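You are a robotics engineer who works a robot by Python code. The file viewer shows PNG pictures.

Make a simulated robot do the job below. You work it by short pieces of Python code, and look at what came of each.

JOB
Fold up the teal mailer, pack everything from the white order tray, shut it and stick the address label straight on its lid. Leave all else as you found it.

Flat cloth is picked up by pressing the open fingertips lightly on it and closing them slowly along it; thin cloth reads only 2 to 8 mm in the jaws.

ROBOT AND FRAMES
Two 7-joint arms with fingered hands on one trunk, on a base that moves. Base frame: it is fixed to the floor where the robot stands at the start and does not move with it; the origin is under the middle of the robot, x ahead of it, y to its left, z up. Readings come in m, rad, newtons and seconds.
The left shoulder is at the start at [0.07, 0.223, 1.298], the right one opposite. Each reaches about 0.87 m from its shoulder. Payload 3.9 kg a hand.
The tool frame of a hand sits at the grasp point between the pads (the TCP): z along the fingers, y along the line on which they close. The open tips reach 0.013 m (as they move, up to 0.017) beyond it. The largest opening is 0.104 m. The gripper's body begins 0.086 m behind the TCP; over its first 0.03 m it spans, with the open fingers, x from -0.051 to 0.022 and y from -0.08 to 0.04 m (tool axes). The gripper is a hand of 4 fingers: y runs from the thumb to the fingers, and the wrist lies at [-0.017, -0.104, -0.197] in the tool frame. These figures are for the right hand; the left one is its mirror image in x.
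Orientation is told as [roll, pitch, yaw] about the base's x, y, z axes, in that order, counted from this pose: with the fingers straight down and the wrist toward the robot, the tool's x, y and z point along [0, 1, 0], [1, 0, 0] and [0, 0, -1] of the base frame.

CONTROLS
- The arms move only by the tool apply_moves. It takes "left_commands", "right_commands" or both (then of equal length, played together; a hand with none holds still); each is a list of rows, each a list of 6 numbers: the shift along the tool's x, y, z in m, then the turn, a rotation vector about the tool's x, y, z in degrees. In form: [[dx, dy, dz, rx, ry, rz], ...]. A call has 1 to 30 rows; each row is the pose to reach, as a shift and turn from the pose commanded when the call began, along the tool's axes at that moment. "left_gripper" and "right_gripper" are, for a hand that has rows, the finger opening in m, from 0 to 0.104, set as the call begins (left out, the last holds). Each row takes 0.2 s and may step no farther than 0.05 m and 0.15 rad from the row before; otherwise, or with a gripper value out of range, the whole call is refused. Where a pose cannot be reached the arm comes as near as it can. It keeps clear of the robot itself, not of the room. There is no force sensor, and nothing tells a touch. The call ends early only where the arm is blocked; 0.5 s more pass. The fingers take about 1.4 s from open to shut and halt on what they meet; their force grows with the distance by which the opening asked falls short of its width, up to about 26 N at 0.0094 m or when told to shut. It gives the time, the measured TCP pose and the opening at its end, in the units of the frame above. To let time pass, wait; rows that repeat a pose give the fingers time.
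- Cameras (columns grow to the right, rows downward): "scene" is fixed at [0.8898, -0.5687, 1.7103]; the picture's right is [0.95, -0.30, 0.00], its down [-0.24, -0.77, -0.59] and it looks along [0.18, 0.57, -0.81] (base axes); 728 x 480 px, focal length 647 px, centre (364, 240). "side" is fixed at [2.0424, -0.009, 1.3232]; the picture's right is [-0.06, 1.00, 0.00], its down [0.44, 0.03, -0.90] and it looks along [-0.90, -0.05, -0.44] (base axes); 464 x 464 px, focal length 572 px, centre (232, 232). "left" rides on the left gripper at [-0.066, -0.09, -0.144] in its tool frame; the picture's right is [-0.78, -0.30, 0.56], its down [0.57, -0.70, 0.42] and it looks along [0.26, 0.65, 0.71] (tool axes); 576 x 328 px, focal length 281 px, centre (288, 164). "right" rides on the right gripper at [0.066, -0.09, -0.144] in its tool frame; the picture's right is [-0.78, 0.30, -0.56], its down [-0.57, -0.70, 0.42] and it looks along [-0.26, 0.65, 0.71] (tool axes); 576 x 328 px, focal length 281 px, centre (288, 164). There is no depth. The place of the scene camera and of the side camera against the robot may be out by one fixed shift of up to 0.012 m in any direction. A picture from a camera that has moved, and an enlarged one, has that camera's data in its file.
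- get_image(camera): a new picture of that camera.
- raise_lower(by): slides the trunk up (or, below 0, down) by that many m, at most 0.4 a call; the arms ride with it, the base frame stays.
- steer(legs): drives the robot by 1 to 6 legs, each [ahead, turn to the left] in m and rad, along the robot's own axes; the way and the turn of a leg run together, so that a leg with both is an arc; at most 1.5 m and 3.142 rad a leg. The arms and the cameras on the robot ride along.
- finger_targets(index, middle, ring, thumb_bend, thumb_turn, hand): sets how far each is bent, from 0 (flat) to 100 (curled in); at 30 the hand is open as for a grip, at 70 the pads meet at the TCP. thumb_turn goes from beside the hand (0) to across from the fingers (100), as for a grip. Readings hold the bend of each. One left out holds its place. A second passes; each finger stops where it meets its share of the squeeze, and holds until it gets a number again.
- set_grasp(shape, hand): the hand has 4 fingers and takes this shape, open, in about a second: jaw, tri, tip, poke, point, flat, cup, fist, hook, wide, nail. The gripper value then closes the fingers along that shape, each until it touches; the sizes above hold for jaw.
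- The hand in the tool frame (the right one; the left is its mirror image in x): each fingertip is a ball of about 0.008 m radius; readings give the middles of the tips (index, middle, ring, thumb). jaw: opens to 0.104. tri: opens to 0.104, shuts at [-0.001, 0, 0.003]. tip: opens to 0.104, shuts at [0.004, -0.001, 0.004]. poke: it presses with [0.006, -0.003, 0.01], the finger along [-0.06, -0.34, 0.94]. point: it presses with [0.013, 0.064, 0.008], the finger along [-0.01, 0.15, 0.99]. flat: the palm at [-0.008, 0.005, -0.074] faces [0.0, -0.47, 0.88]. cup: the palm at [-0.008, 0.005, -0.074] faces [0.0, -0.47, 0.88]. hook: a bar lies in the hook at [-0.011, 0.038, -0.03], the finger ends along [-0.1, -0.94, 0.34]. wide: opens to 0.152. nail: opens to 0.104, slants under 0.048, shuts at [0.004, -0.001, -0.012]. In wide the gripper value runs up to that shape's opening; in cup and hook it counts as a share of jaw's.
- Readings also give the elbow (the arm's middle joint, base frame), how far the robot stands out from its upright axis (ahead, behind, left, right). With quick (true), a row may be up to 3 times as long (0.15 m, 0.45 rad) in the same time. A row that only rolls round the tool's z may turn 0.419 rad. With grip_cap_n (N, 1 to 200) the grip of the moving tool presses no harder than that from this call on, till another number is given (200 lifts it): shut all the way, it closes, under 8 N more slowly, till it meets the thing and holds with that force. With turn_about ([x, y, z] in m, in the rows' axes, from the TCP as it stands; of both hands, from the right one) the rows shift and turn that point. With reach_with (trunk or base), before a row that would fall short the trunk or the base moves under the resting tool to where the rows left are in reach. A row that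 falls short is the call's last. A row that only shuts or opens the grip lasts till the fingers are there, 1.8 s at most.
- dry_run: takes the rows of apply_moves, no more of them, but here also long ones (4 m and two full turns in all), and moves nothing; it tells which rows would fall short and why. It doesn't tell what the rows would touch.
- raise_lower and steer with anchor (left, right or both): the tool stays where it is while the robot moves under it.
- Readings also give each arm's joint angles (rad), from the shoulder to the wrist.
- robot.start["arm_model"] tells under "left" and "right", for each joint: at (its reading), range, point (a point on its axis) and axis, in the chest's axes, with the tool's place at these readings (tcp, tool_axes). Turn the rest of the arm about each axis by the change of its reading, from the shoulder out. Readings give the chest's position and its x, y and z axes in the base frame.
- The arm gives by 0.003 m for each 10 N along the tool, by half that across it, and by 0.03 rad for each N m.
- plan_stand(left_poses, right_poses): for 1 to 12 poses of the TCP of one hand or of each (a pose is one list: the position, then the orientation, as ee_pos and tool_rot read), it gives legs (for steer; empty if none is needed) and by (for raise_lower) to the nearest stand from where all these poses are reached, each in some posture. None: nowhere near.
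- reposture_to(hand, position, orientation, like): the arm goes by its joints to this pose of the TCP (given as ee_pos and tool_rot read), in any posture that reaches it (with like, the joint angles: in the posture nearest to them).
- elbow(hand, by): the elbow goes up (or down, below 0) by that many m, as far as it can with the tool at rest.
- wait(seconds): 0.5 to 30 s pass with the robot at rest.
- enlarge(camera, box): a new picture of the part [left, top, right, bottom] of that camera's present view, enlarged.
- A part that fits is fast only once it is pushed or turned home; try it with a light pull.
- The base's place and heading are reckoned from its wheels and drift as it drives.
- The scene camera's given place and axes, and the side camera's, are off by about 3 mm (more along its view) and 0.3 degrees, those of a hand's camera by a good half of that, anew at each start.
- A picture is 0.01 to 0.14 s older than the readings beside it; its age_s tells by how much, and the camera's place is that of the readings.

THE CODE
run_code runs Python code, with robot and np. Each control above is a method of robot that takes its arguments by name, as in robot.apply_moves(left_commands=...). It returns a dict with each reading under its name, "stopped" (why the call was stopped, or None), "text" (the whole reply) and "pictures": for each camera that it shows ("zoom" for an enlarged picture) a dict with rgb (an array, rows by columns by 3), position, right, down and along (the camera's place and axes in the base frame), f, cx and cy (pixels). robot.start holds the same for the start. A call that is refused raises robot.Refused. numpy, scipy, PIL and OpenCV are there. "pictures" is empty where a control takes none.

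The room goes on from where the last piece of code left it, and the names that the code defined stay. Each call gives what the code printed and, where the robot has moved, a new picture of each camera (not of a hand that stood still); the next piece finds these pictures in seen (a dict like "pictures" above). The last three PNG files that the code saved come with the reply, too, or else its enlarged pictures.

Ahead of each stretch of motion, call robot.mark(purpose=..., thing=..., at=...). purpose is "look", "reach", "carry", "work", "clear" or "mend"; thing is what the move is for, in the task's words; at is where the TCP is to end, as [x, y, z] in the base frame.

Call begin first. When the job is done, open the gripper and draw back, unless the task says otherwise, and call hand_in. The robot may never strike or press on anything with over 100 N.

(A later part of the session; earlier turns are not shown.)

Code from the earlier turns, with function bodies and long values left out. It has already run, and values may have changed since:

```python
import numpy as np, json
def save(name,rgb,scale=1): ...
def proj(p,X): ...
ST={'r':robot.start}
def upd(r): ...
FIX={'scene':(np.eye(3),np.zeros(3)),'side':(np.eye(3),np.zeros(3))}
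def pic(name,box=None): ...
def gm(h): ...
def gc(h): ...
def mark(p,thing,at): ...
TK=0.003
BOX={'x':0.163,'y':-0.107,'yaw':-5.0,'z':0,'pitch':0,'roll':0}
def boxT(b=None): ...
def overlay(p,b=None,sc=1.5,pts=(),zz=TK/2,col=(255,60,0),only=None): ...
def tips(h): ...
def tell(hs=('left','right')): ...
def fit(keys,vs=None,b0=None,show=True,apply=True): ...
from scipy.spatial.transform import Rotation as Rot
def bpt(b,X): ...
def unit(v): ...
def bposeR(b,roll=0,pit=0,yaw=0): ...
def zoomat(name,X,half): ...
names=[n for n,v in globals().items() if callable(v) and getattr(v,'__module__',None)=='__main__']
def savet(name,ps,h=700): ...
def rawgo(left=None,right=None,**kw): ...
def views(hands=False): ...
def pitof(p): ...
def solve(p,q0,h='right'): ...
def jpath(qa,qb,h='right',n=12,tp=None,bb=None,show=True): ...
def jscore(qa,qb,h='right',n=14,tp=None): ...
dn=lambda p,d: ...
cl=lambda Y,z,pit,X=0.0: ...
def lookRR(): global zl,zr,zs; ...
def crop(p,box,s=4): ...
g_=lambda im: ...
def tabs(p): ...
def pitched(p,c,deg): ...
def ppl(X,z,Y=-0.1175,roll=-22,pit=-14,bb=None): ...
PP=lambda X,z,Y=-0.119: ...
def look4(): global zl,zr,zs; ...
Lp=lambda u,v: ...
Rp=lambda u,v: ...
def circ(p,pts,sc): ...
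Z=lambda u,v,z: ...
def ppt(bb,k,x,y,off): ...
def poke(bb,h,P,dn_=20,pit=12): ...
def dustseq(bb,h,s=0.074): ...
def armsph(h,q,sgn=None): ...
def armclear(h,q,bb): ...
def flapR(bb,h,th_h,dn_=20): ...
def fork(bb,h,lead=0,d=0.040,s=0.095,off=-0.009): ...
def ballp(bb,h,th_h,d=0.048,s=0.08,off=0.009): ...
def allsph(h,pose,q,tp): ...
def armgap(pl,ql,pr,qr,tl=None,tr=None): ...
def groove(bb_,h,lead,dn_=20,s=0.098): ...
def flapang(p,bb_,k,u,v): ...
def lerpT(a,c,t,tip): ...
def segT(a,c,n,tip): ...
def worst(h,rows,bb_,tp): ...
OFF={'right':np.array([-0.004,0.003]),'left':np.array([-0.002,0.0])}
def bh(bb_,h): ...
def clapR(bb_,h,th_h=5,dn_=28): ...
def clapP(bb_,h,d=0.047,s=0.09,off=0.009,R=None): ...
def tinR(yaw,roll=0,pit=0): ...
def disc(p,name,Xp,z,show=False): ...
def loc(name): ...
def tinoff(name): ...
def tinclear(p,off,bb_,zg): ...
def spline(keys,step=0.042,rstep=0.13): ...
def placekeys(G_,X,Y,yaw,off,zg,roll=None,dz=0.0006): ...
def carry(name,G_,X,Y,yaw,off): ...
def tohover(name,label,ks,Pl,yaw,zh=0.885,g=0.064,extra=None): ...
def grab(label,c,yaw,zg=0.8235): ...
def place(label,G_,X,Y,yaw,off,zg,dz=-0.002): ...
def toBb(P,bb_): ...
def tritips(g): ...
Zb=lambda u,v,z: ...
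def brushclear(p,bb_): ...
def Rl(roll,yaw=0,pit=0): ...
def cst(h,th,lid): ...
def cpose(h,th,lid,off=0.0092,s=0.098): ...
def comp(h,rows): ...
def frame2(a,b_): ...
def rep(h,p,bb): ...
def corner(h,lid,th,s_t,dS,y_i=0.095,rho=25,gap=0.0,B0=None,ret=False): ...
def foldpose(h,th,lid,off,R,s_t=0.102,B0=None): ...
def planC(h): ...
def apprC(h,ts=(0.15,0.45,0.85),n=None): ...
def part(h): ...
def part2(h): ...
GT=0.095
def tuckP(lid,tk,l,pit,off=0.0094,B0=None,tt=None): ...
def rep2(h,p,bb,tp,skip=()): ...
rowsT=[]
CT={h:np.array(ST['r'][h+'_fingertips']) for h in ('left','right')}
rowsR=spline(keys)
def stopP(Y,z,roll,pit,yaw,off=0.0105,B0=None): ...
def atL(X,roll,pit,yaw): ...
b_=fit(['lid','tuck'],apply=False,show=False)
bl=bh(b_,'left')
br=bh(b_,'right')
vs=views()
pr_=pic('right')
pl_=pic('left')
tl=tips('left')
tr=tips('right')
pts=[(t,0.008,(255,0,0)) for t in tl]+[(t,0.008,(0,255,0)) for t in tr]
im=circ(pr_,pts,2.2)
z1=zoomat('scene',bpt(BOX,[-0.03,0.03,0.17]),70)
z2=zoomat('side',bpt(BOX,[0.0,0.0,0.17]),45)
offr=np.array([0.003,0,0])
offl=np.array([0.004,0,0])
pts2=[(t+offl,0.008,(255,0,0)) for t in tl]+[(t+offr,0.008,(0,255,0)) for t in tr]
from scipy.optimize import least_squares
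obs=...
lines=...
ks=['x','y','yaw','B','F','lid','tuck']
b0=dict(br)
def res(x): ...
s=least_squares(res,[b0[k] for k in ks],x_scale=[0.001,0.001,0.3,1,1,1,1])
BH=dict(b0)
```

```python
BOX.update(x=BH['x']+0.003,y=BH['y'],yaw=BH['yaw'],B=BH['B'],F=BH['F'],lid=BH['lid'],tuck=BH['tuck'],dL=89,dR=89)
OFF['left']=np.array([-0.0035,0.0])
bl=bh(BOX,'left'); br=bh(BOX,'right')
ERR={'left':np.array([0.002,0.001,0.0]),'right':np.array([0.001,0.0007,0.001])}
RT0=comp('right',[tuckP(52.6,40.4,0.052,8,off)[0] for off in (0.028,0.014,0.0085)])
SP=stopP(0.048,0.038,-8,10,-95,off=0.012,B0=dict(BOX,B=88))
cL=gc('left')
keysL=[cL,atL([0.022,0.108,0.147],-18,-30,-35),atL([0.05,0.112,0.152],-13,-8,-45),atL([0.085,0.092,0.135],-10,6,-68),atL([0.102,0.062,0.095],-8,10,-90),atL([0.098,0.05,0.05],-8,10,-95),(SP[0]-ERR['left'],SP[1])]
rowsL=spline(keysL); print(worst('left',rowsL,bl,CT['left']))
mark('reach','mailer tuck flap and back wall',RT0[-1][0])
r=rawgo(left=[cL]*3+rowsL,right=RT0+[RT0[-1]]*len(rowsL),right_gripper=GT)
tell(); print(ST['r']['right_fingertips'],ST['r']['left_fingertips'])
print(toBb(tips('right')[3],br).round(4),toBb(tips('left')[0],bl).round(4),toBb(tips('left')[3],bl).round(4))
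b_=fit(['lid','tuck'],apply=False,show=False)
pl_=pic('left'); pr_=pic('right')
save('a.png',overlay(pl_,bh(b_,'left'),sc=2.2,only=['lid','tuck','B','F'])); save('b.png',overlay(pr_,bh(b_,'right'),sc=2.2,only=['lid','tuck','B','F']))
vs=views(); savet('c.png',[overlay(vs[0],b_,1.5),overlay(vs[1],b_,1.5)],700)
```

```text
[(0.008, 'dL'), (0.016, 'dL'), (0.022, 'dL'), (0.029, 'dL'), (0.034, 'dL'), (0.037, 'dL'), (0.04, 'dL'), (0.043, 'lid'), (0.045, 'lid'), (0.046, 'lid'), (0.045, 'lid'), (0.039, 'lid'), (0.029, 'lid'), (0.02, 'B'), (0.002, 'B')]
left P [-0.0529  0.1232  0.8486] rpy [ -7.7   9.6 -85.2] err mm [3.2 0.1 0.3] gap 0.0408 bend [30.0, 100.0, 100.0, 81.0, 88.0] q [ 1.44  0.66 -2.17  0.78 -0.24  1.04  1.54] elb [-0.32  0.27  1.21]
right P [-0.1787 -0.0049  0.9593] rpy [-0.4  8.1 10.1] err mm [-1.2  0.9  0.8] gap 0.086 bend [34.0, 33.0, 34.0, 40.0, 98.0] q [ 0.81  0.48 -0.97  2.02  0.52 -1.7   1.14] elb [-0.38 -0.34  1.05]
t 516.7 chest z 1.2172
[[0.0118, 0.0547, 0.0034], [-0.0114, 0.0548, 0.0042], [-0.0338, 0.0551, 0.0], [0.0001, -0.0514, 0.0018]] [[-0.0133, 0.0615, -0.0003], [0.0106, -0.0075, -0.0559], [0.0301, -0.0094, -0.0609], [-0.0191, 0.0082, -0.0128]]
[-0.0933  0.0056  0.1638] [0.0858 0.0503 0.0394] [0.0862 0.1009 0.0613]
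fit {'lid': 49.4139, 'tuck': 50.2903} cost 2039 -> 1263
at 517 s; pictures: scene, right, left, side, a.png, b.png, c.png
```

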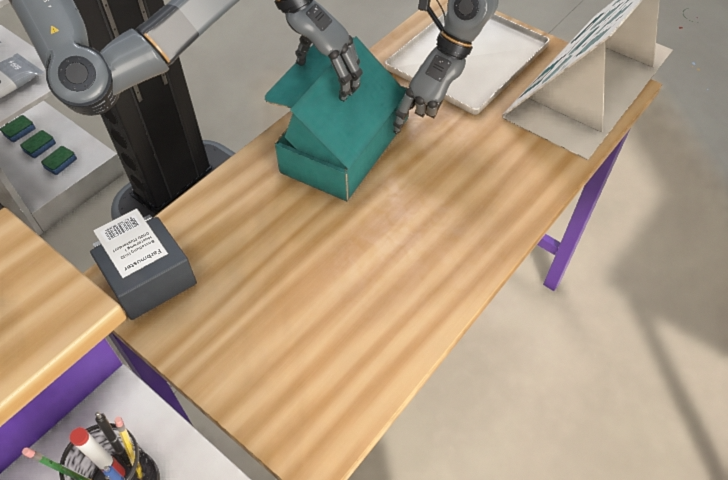

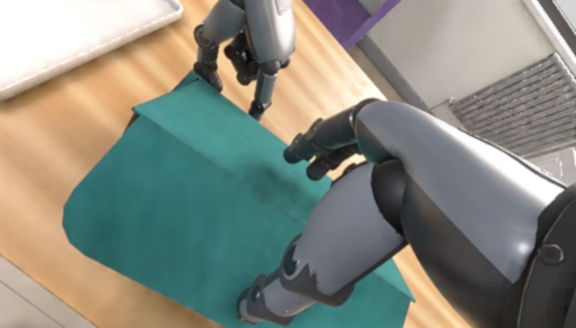

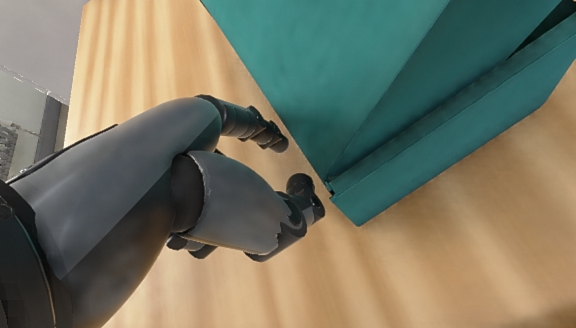

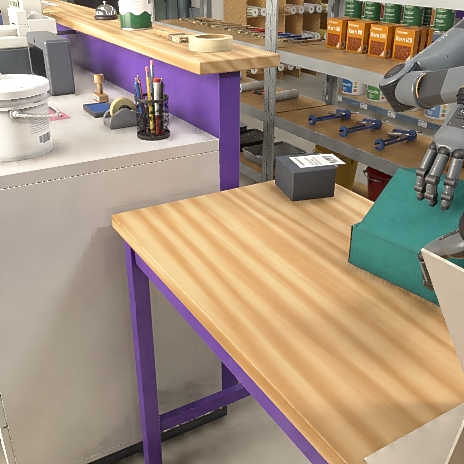

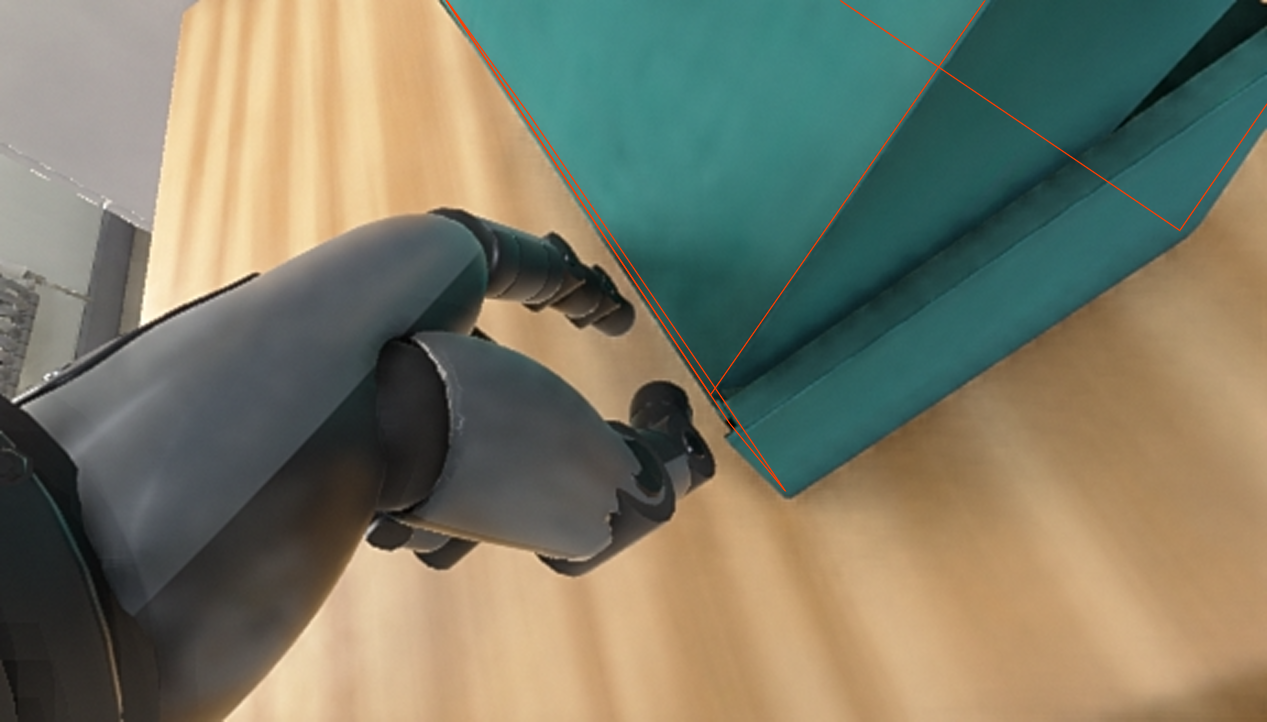

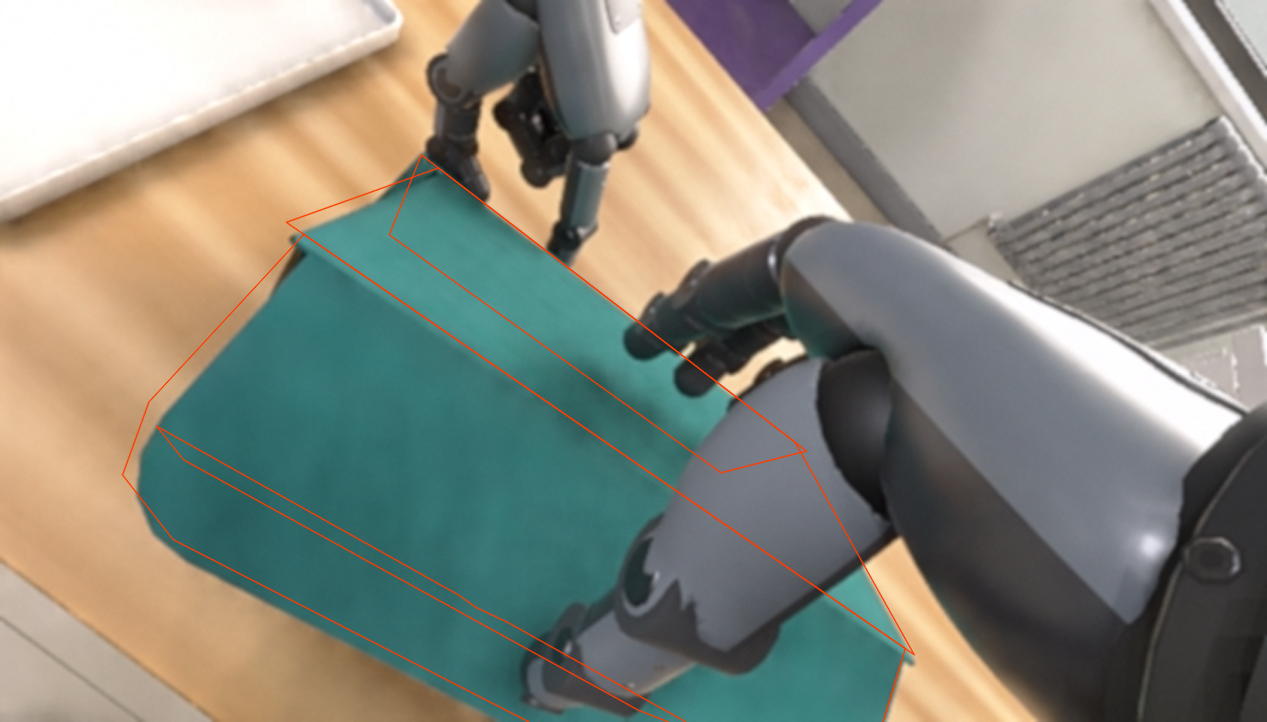

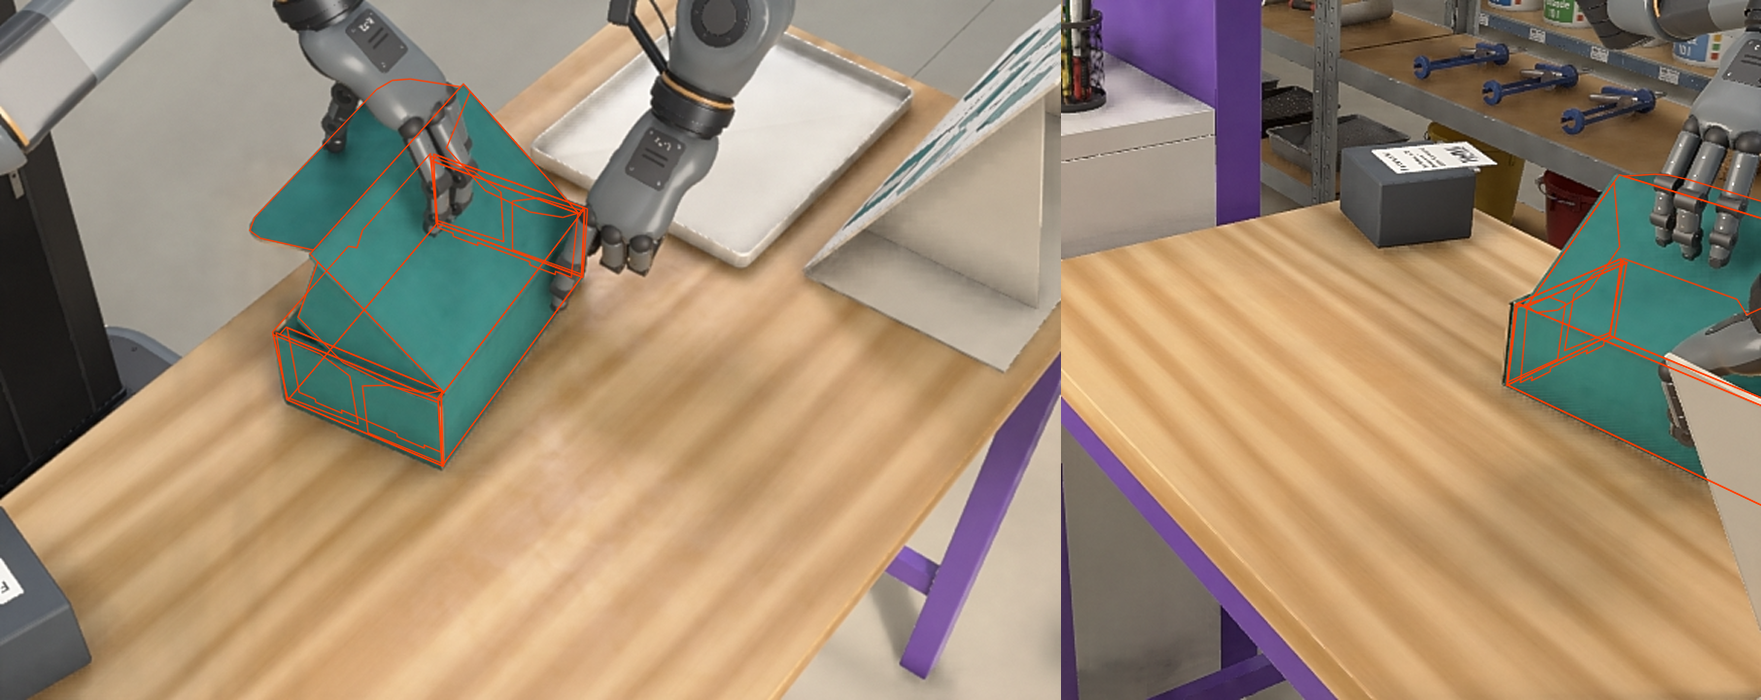

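```python
TT=np.array([0.0,-0.053,0.0018])
def tuckA(al,tk,l,pit,B=89,off=0.0094):
    return tuckP(al+90-B,tk,l,pit,off,B0=dict(BOX,B=B),tt=TT)
seqF=[(52.5,56,0.053,7,90),(52.5,66,0.052,5,90),(52.5,77,0.051,2,89.5),(52.5,88,0.0495,-1,89),(53,98,0.0485,-3,88.5),(54,106,0.0475,-5,88)]
ERR['right']=np.array([-0.0005,0.0007,0.001])
RF=comp('right',[tuckA(*x)[0] for x in seqF])
for p in RF: print(toBb(p[0]+p[1]@TT,br).round(4))
mark('work','mailer tuck flap (fold in)',RF[-1][0])
r=rawgo(right=RF)
tell(); print(ST['r']['right_fingertips'][3],ST['r']['left_fingertips'][0])
print(toBb(tips('right')[3],br).round(4),toBb(tips('left')[0],bl).round(4))
BOX.update(B=88,lid=56,tuck=104)
b_=fit(['x','y','yaw','lid','tuck'],apply=False,show=False)
pl_=pic('left'); pr_=pic('right')
save('a.png',overlay(pl_,bh(b_,'left'),sc=2.2,only=['lid','tuck','B','F'])); save('b.png',overlay(pr_,bh(b_,'right'),sc=2.2,only=['lid','tuck','B','F']))
z1=zoomat('scene',bpt(BOX,[-0.05,-0.08,0.11]),55); savet('c.png',[z1,overlay(z1,b_,1.0,only=['lid','tuck','B','F'])],650)
```

```text
[-0.0924  0.0042  0.1537]
[-0.0894  0.0042  0.1451]
[-0.0839  0.0042  0.1364]
[-0.0766  0.0042  0.1294]
[-0.0697  0.0042  0.1228]
[-0.0639  0.0042  0.1172]
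left P [-0.0531  0.1229  0.8491] rpy [ -7.7   9.6 -85.1] err mm [ 3.1 -0.2  0.8] gap 0.0402 bend [30.0, 100.0, 100.0, 81.0, 88.0] q [ 1.44  0.66 -2.17  0.78 -0.24  1.04  1.54] elb [-0.32  0.27  1.21]
right P [-0.149  -0.0015  0.9257] rpy [-0.1 -4.6 10.3] err mm [-1.1 -0.6  1.1] gap 0.0872 bend [34.0, 33.0, 34.0, 39.0, 98.0] q [ 0.74  0.52 -1.09  1.98  0.22 -1.46  1.2 ] elb [-0.39 -0.35  1.04]
t 518.6 chest z 1.217
[0.0013, -0.0522, 0.0023] [-0.0133, 0.0615, -0.0003]
[-0.0642  0.0049  0.1182] [0.0856 0.0501 0.0399]
fit {'x': -0.1279, 'y': -0.0031, 'yaw': 10.7636, 'lid': 57.3693, 'tuck': 112.4871} cost 2869 -> 1212
at 521 s; pictures: scene, right, side, a.png, b.png, c.png
```

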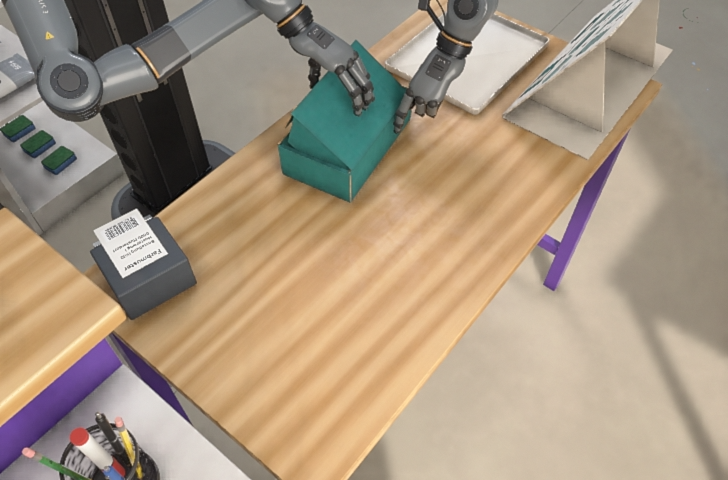

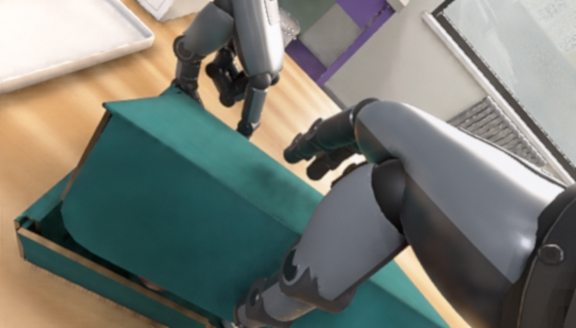

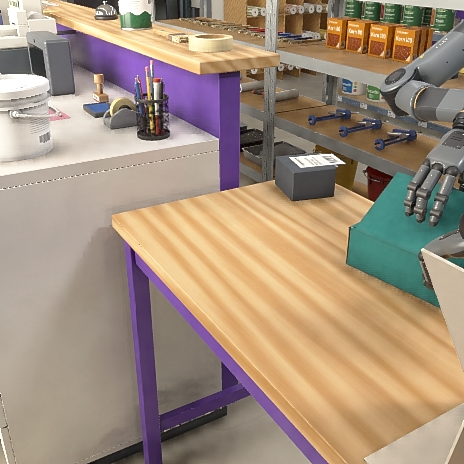

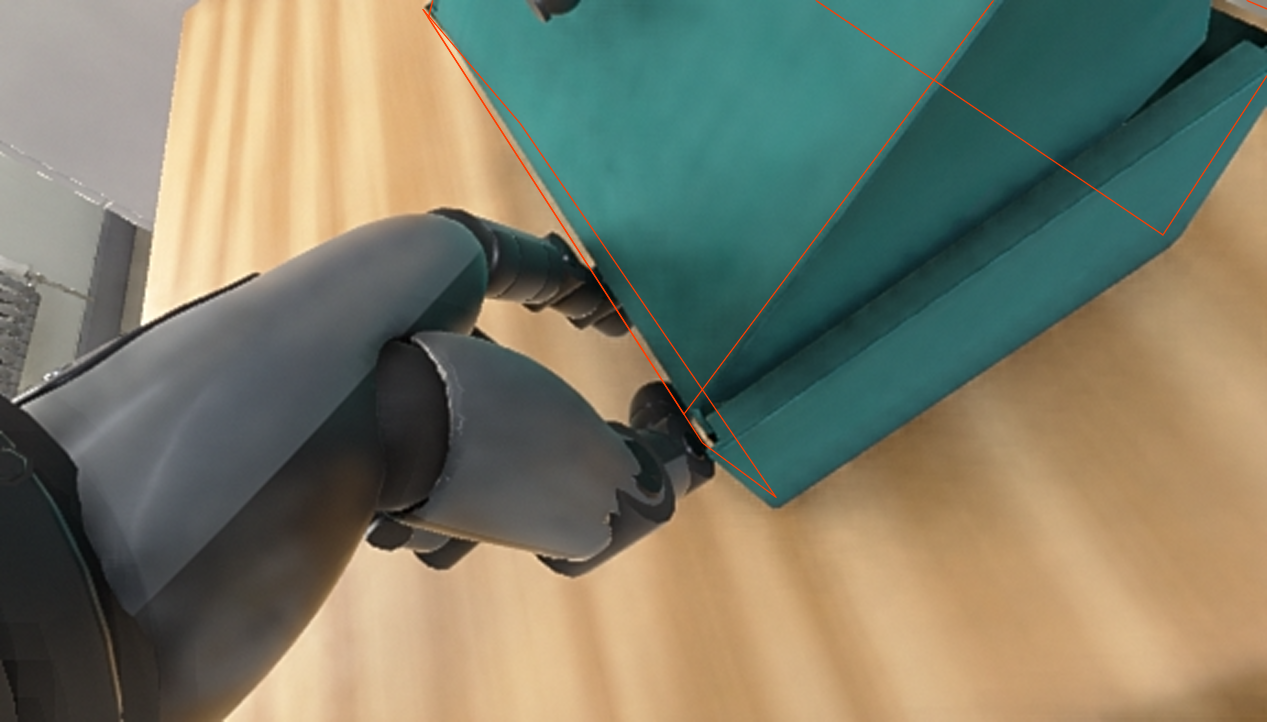

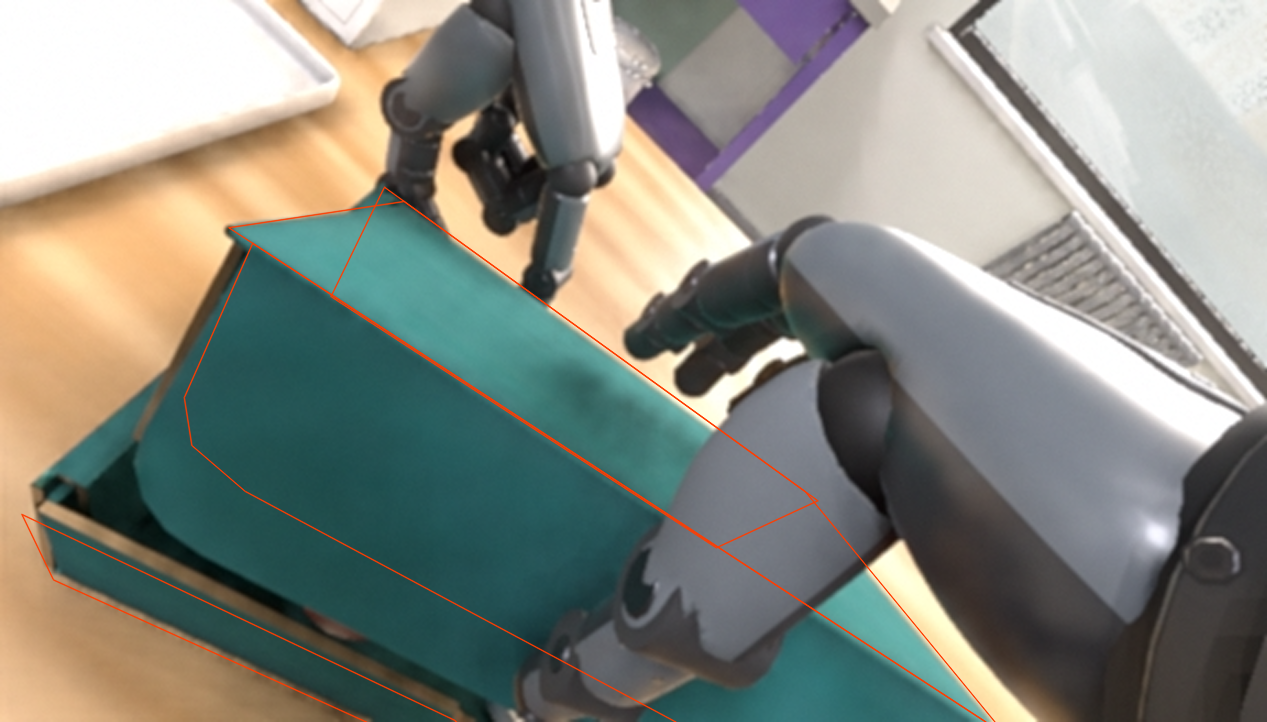

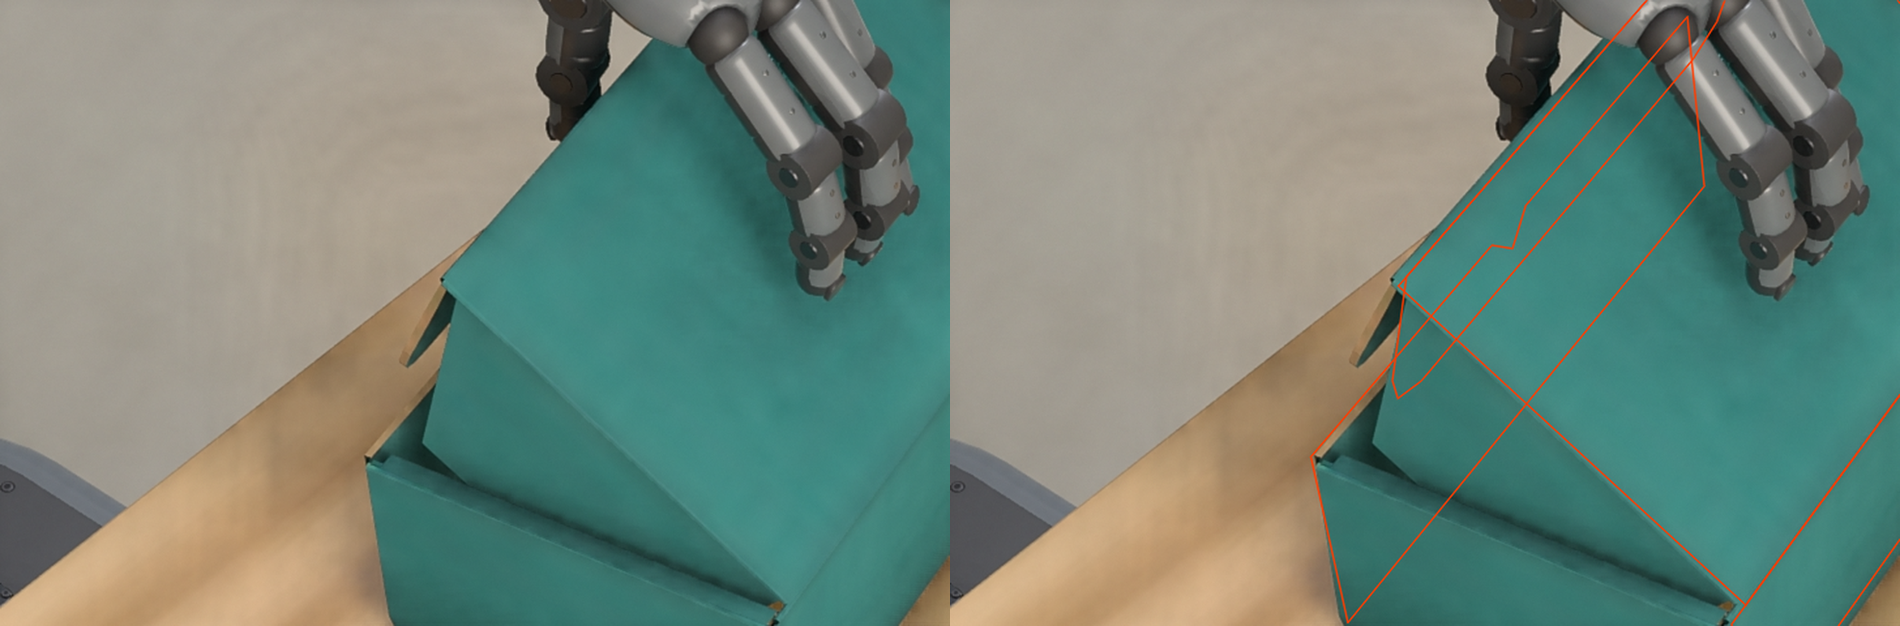

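```python
def ptfit(obs,lines,ks,b0,prior={},sc=2.2):
    def res(x):
        bb=dict(b0); bb.update(zip(ks,x)); out=[]
        for p,k,a,c,off,uv in obs: out+=list(proj(p,ppt(bb,k,a,c,off))*sc-np.array(uv))
        for p,k,a,off,uv in lines:
            A_=proj(p,ppt(bb,k,a,0.08,off))*sc; B_=proj(p,ppt(bb,k,a,0.02,off))*sc; d=unit(B_-A_); w=np.array(uv)-A_; out.append(w[0]*d[1]-w[1]*d[0])
        out+=[(bb[k]-v)*w for k,(v,w) in prior.items()]
        return np.array(out)
    s=least_squares(res,[b0[k] for k in ks],x_scale=[0.001 if k in 'xy' else 1 for k in ks]); bb=dict(b0); bb.update(zip(ks,s.x))
    print({k:round(float(bb[k]),4) for k in ks}); print(s.fun.round(0)); return bb
obs=[(pr_,'lid',0.289,0.113,0.0014,(227,231)),(pr_,'B',0.148,0.122,0.0014,(383,185)),(pr_,'F',-0.148,0.122,0.0,(44,510)),(pr_,'F',-0.0723,0.122,0.0014,(55,575)),
     (pl_,'B',0.148,0.122,0.0014,(703,447)),(pl_,'F',-0.0723,0.124,0.0014,(1170,243)),(pl_,'B',0.0723,0.124,0.0014,(777,505))]
lines=[(pr_,'tuck',0.357,0.0014,(200,556)),(pr_,'tuck',0.357,0.0014,(360,636)),(pr_,'F',-0.148,0,(250,610)),(pr_,'F',-0.148,0,(440,703)),(pr_,'lid',0.289,0.002,(600,478))]
BH=ptfit(obs,lines,['x','y','yaw','B','F','lid','tuck'],bh(b_,'right'),{'B':(88,1),'F':(88,1),'yaw':(10.7,8)})
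print('tip',toBb(ppt(BH,'tuck',0.357,0,0.0014),BH).round(4),'F top inner',toBb(ppt(BH,'F',-0.148,0.03,-0.0014),BH).round(4))
Tm=boxT(BH)['tuck']; print('thumb in tuck frame',((tips('right')[3]-Tm[:3,3])@Tm[:3,:3]-[0.2886,0,TK/2]).round(4), toBb(tips('right')[3],BH).round(4))
save('b.png',overlay(pr_,BH,sc=2.2,only=['lid','tuck','B','F']))
BS=dict(BH,x=BH['x']+0.003); savet('c.png',[overlay(z1,BS,1.5,only=['lid','tuck','B','F'])],650)
```

```text
{'x': -0.1292, 'y': -0.0032, 'yaw': 10.9504, 'B': 90.0011, 'F': 87.5084, 'lid': 55.9575, 'tuck': 98.9178}
[ -2.   3.   2.   1. -10.  -5.  -1.   6.  -3.  -4.  -4.  -4.  -5.   2.   1.  -1.  -1.  -3.  -4.   2.  -0.   2.]
tip [-0.0748  0.      0.0944] F top inner [-0.0742  0.03    0.0772]
thumb in tuck frame [ 0.0452  0.0073 -0.008 ] [-0.0709  0.0073  0.1182]
at 521 s; pictures: b.png, c.png
```

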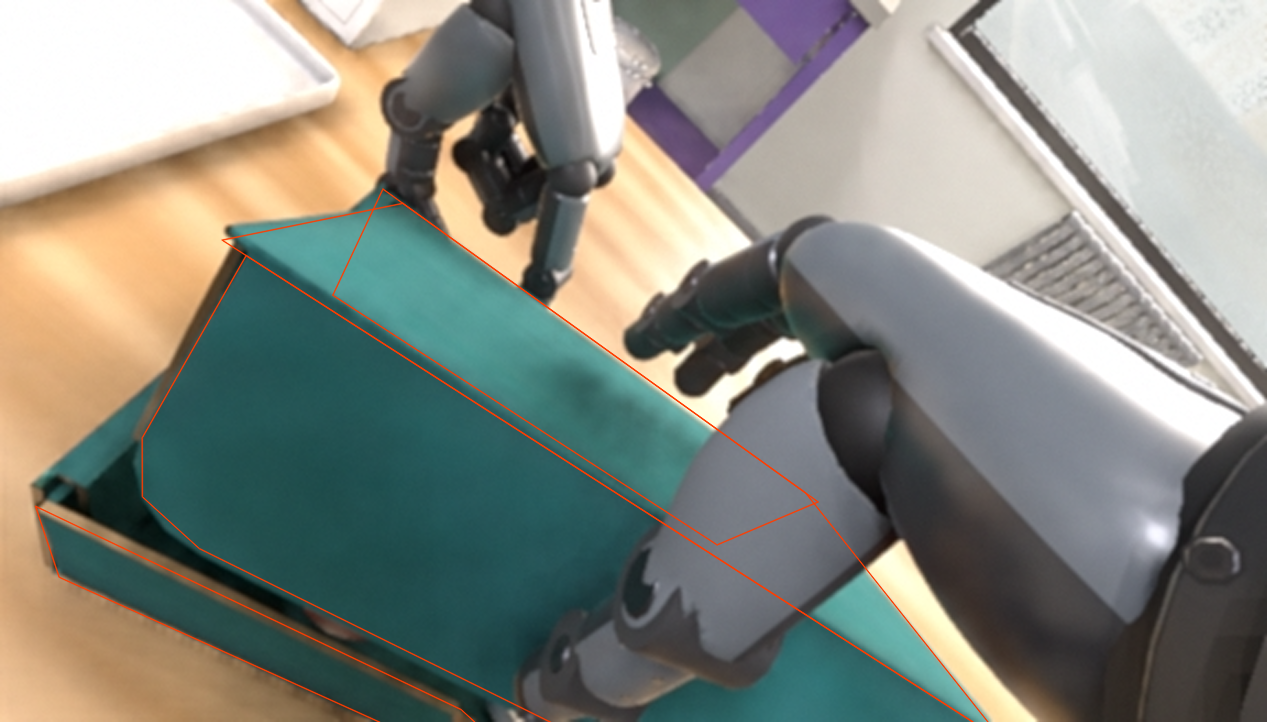

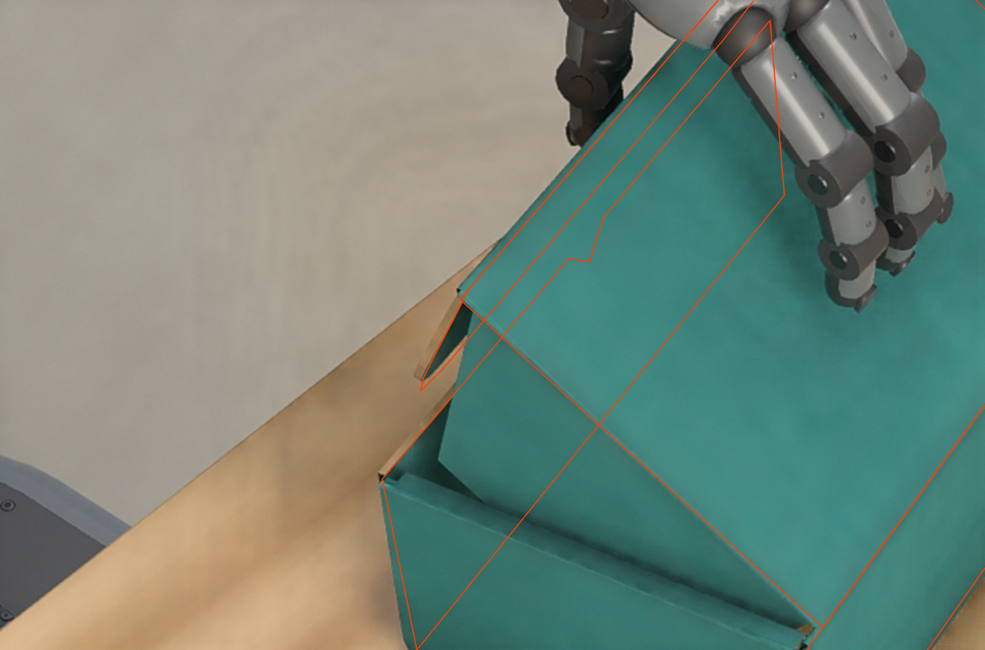

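```python
BOX.update(x=BH['x']+0.003,y=BH['y'],yaw=BH['yaw'],B=89.5,F=87.5,lid=56,tuck=99)
br=bh(BOX,'right'); bl=bh(BOX,'left')
TT=np.array([0.0013,-0.0522,0.0023])
def tuckA(al,tk,l,pit,B=89.5,off=0.0088):
    p,bb=tuckP(al+90-B,tk,l,pit,off,B0=dict(BOX,B=B),tt=TT); return p,bb
seqG=[(55.5,105,0.0455,-5.5),(57,109,0.045,-6),(60,110,0.045,-6.5)]
ERR['right']=np.array([-0.0011,-0.0006,0.0011])
RG=comp('right',[tuckA(*x)[0] for x in seqG])
print('now',toBb(tips('right')[3],br).round(4))
for x,p in zip(seqG,RG): print(toBb(p[0]+ERR['right']+p[1]@TT,br).round(4),'tip',toBb(ppt(tuckA(*x)[1],'tuck',0.357,0,0.0014),br).round(4))
mark('work','mailer tuck flap (into the front wall)',RG[-1][0])
r=rawgo(right=RG)
tell(['right']); print(ST['r']['right_fingertips'][3],ST['r']['left_fingertips'][0])
print(toBb(tips('right')[3],br).round(4),toBb(tips('left')[0],bl).round(4))
b_=dict(BOX,lid=60.5,tuck=110)
pl_=pic('left'); pr_=pic('right')
save('b.png',overlay(pr_,bh(b_,'right'),sc=2.2,only=['lid','tuck','B','F']))
z1=zoomat('scene',bpt(BOX,[-0.06,-0.10,0.10]),35); savet('c.png',[z1,overlay(z1,b_,1.0,only=['lid','tuck','B','F'])],650)
```

```text
now [-0.0709  0.0073  0.1182]
[-0.0667  0.005   0.1167] tip [-0.0674 -0.      0.0927]
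[-0.0647  0.005   0.1121] tip [-0.0632  0.      0.0876]
[-0.0656  0.005   0.1045] tip [-0.0624  0.      0.0802]
right P [-0.1444 -0.0016  0.9132] rpy [-0.1 -6.2 11.2] err mm [-1.8  0.   0.6] gap 0.089 bend [34.0, 33.0, 34.0, 39.0, 98.0] q [ 0.72  0.53 -1.11  1.95  0.18 -1.4   1.2 ] elb [-0.4  -0.36  1.04]
t 521.5 chest z 1.217
[0.0003, -0.0548, 0.0021] [-0.0133, 0.0615, -0.0003]
[-0.0688  0.0045  0.1042] [0.0799 0.05   0.0398]
Traceback (most recent call last):
  File "code123", line 5, in zoomat
    p=pic(name); u,v=pj(p,X)[0]
  File "code18", line 26, in pic
    if box is None: return cam(robot.get_image(camera=name)['pictures'][name],name)
                           ~~~^^^^^^^^^^^^^^^^^^^^^^^^^^^^^^^^^^^^^^^^^^^^^^^^^^^^^
  File "code18", line 19, in cam
    dR,dt=FIX[name];q['position']=G(p['position'])+dt
                                  ~^^^^^^^^^^^^^^^
  File "code10", line 18, in G
    def G(X): return RG.T@(np.array(X,float)-TC)
                     ^^^^
AttributeError: 'list' object has no attribute 'T'
at 522 s; pictures: scene, right, side, b.png
```

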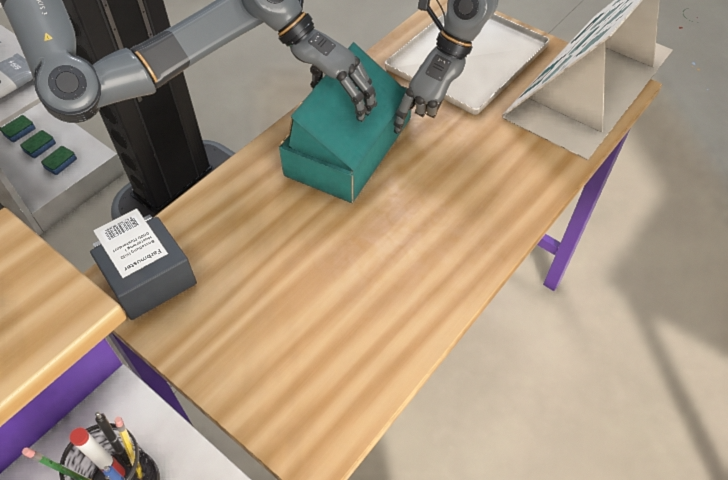

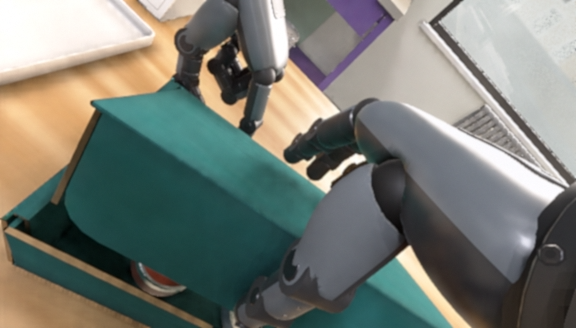

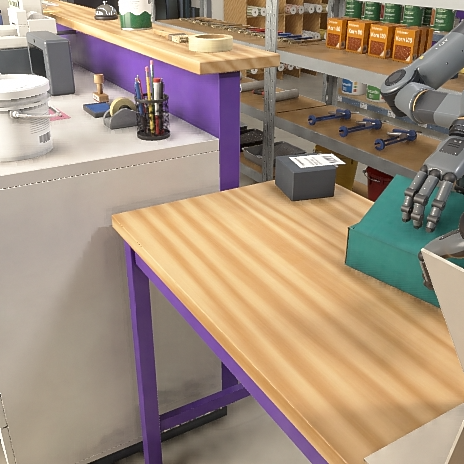

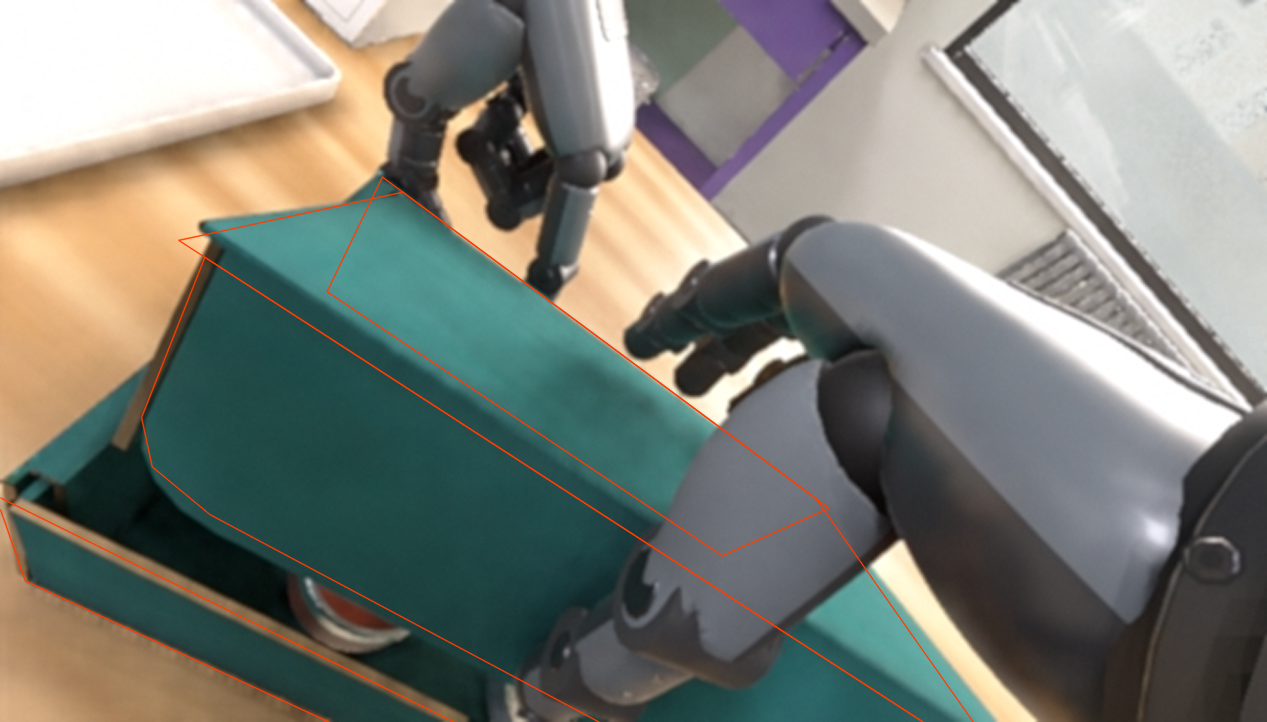

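```python
import types, dis
used={}
for n,f in list(globals().items()):
    if isinstance(f,types.FunctionType) and f.__globals__ is globals():
        def names(co):
            s=set(i.argval for i in dis.get_instructions(co) if i.opname=='LOAD_GLOBAL')
            for c in co.co_consts:
                if isinstance(c,types.CodeType): s|=names(c)
            return s
        for g in names(f.__code__): used.setdefault(g,[]).append(n)
mine=['RG','RF','RT0','TT','JT','GT','YT','SP','CT','RC','RA','LA','RB','LB','L1','R1','L2','R2','AL','AR','BH','BS','L','R_','ERR','obs','lines','res','s','ks','b0','keys','o','rows','c0','dz','up','p1','pT','ti','pts','im','tl','tr','part','rep','corner','comp','cst','Rl','at','z1','z2','hov','hz','rep2','ptfit']
for m in mine:
    if m in used: print(m,used[m][:8])
```

```text
RG ['G', 'WG', 'cam']
TT ['tuckA']
JT ['tuckP']
YT ['tuckP']
CT ['corner', 'rep', 'foldpose', 'planC', 'apprC', 'stopP']
RC ['cpose']
ERR ['comp']
obs ['res']
lines ['res']
ks ['res']
b0 ['stage', 'res']
ti ['atL']
corner ['planC', 'apprC']
comp ['part', 'part2']
cst ['cpose']
at ['Farc', 'lifter', 'pusher', 'HP', 'Fp2']
at 522 s; pictures: none, as the robot has not moved
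```

```python
raw=robot.get_image(camera='scene')['pictures']['scene']
old=vs[0]   # enlarged scene view in G, taken before the overwrite
dR,dt=FIX['scene']
Araw=np.c_[raw['right'],raw['down'],raw['along']]; Aold=np.c_[old['right'],old['down'],old['along']]
RGT=dR.T@Aold@np.linalg.inv(Araw); print(RGT.round(5))
yawG=np.arctan2(RGT[0,1],RGT[0,0]); print(np.degrees(yawG))
RG=Rot.from_euler('z',yawG).as_matrix()
print(pic('scene')['position'],old['position']); print(pic('side')['position'],vs[1]['position'])
z1=zoomat('scene',bpt(BOX,[-0.06,-0.10,0.10]),35)
obs=[(pr_,'lid',0.289,0.113,0.0014,(201,225)),(pr_,'B',0.148,0.122,0.0014,(382,173)),(pr_,'F',-0.148,0.122,0.0,(12,505)),(pr_,'F',-0.0723,0.122,0.0014,(25,580))]
lines=[(pr_,'tuck',0.357,0.0014,(215,523)),(pr_,'tuck',0.357,0.0014,(440,646)),(pr_,'F',-0.148,0,(250,616)),(pr_,'F',-0.148,0,(440,708)),(pr_,'lid',0.289,0.002,(600,490))]
BH=ptfit(obs,lines,['x','y','yaw','B','F','lid','tuck'],bh(b_,'right'),{'B':(89,3),'F':(87.5,3),'yaw':(11.3,8),'y':(-0.0032,3000)})
print('tip',toBb(ppt(BH,'tuck',0.357,0,0.0014),BH).round(4),'F top inner',toBb(ppt(BH,'F',-0.148,0.03,-0.0014),BH).round(4))
Tm=boxT(BH)['tuck']; print('thumb in tuck frame',((tips('right')[3]-Tm[:3,3])@Tm[:3,:3]-[0.2886,0,TK/2]).round(4), toBb(tips('right')[3],BH).round(4))
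BS=dict(BH,x=BH['x']+0.003); savet('c.png',[z1,overlay(z1,BS,1.0,only=['lid','tuck','B','F'])],650)
```

```text
[[ 0.5519 -0.8339  0.    ]
 [ 0.8339  0.5519  0.    ]
 [ 0.      0.      1.    ]]
-56.50000000000001
[ 0.464  -0.6822  1.7115] [ 0.464  -0.6822  1.7115]
[0.6291 0.5918 1.3265] [0.6291 0.5918 1.3265]
{'x': -0.1272, 'y': -0.004, 'yaw': 11.4586, 'B': 89.7431, 'F': 87.2199, 'lid': 59.4055, 'tuck': 108.4619}
[-1.  3.  4.  2. -6. -7.  4.  6.  3. -3. -0. -0. -4.  2. -1.  1. -2.]
tip [-0.0645 -0.      0.0826] F top inner [-0.0746  0.03    0.0772]
thumb in tuck frame [ 0.0486  0.0063 -0.012 ] [-0.0706  0.0063  0.1042]
at 522 s; pictures: c.png
```

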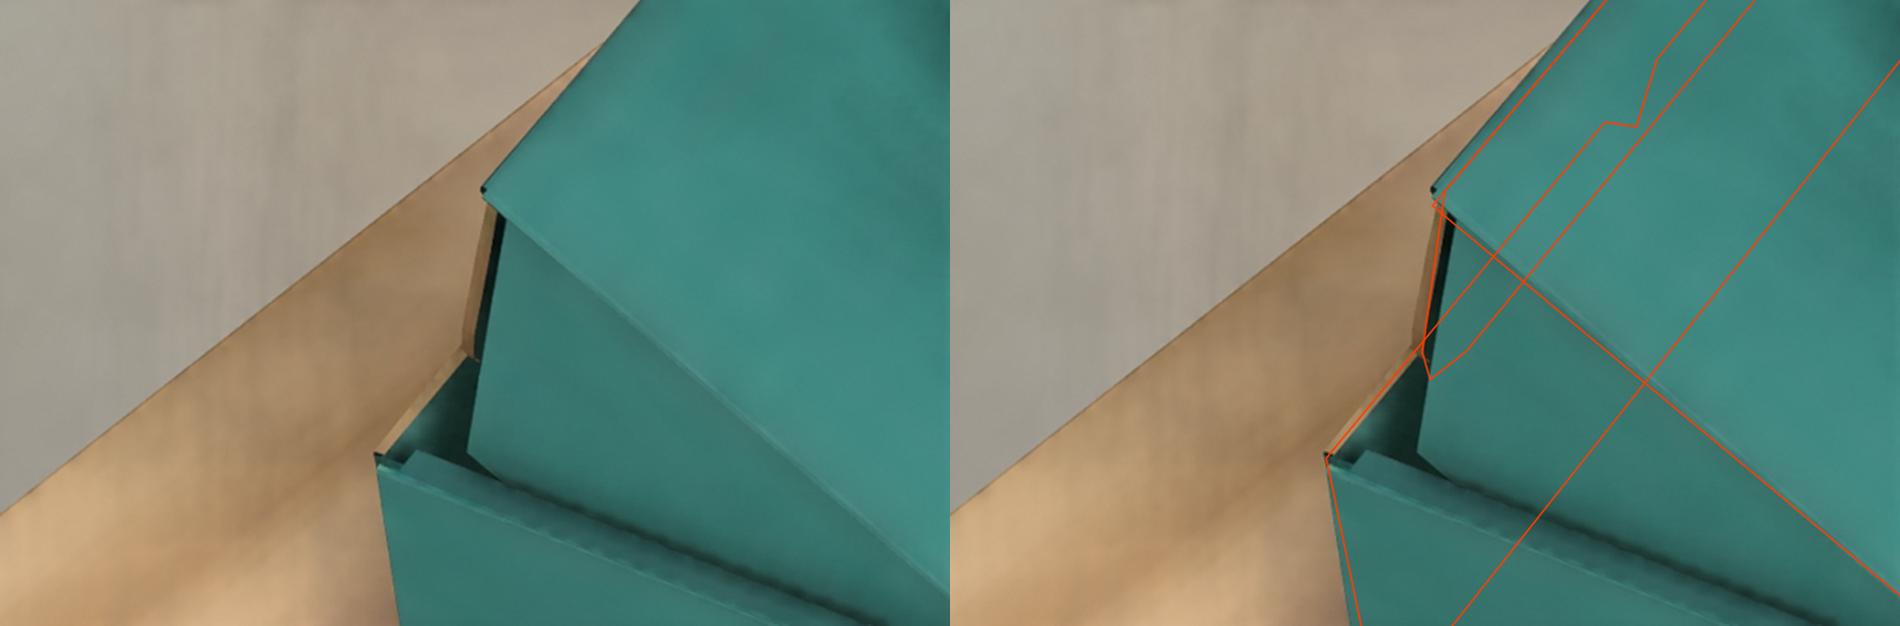

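```python
BOX.update(x=BH['x']+0.003,y=BH['y'],yaw=BH['yaw'],B=89.7,F=87.3,lid=59.4,tuck=108.5)
br=bh(BOX,'right'); bl=bh(BOX,'left')
TTm=np.array(ST['r']['right_fingertips'][3]); FT=np.array(ST['r']['right_fingertips'])
eR=gm('right')[0]-gc('right')[0]
def thP(X,z,pit,Y=0.0055):
    R=bposeR(br,0,pit,-0.3); return (bpt(br,[X,Y,z])-R@TTm-eR,R)
rowsH=[thP(-0.0712,0.099,-8),thP(-0.0724,0.0935,-9.5),thP(-0.0738,0.088,-11)]
for p in rowsH: print([toBb(p[0]+eR+p[1]@t,br).round(4) for t in FT[[1,3]]])
mark('work','mailer tuck flap (into the front wall)',rowsH[-1][0])
r=rawgo(right=rowsH)
tell(['right']); print(ST['r']['right_fingertips'])
print([toBb(t,br).round(4) for t in tips('right')])
b_=dict(BOX,lid=66,tuck=106)
pr_=pic('right')
save('b.png',overlay(pr_,bh(b_,'right'),sc=2.2,only=['lid','tuck','B','F']))
z1=zoomat('scene',bpt(BOX,[-0.04,-0.06,0.10]),50); savet('c.png',[z1,overlay(z1,b_,1.0,only=['lid','tuck','B','F'])],650)
```

```text
[array([ 0.0376, -0.0068,  0.1122]), array([-0.0712,  0.0055,  0.099 ])]
[array([ 0.036 , -0.0068,  0.1095]), array([-0.0724,  0.0055,  0.0935])]
[array([ 0.0341, -0.0068,  0.1069]), array([-0.0738,  0.0055,  0.088 ])]
right P [-0.1483 -0.0048  0.9017] rpy [ -0.1 -10.8  11.4] err mm [-1.9 -1.6  0.8] gap 0.0888 bend [34.0, 33.0, 34.0, 39.0, 98.0] q [ 0.67  0.56 -1.15  1.97  0.04 -1.34  1.25] elb [-0.41 -0.37  1.03]
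t 522.6 chest z 1.217
[[0.0118, 0.0547, 0.0034], [-0.0114, 0.0548, 0.0042], [-0.0338, 0.0551, 0.0], [0.0001, -0.054, 0.0018]]
[array([0.0336, 0.0151, 0.1076]), array([ 0.0338, -0.0081,  0.1069]), array([ 0.0332, -0.0305,  0.1111]), array([-0.0735,  0.0036,  0.0888])]
at 523 s; pictures: scene, right, side, b.png, c.png
```

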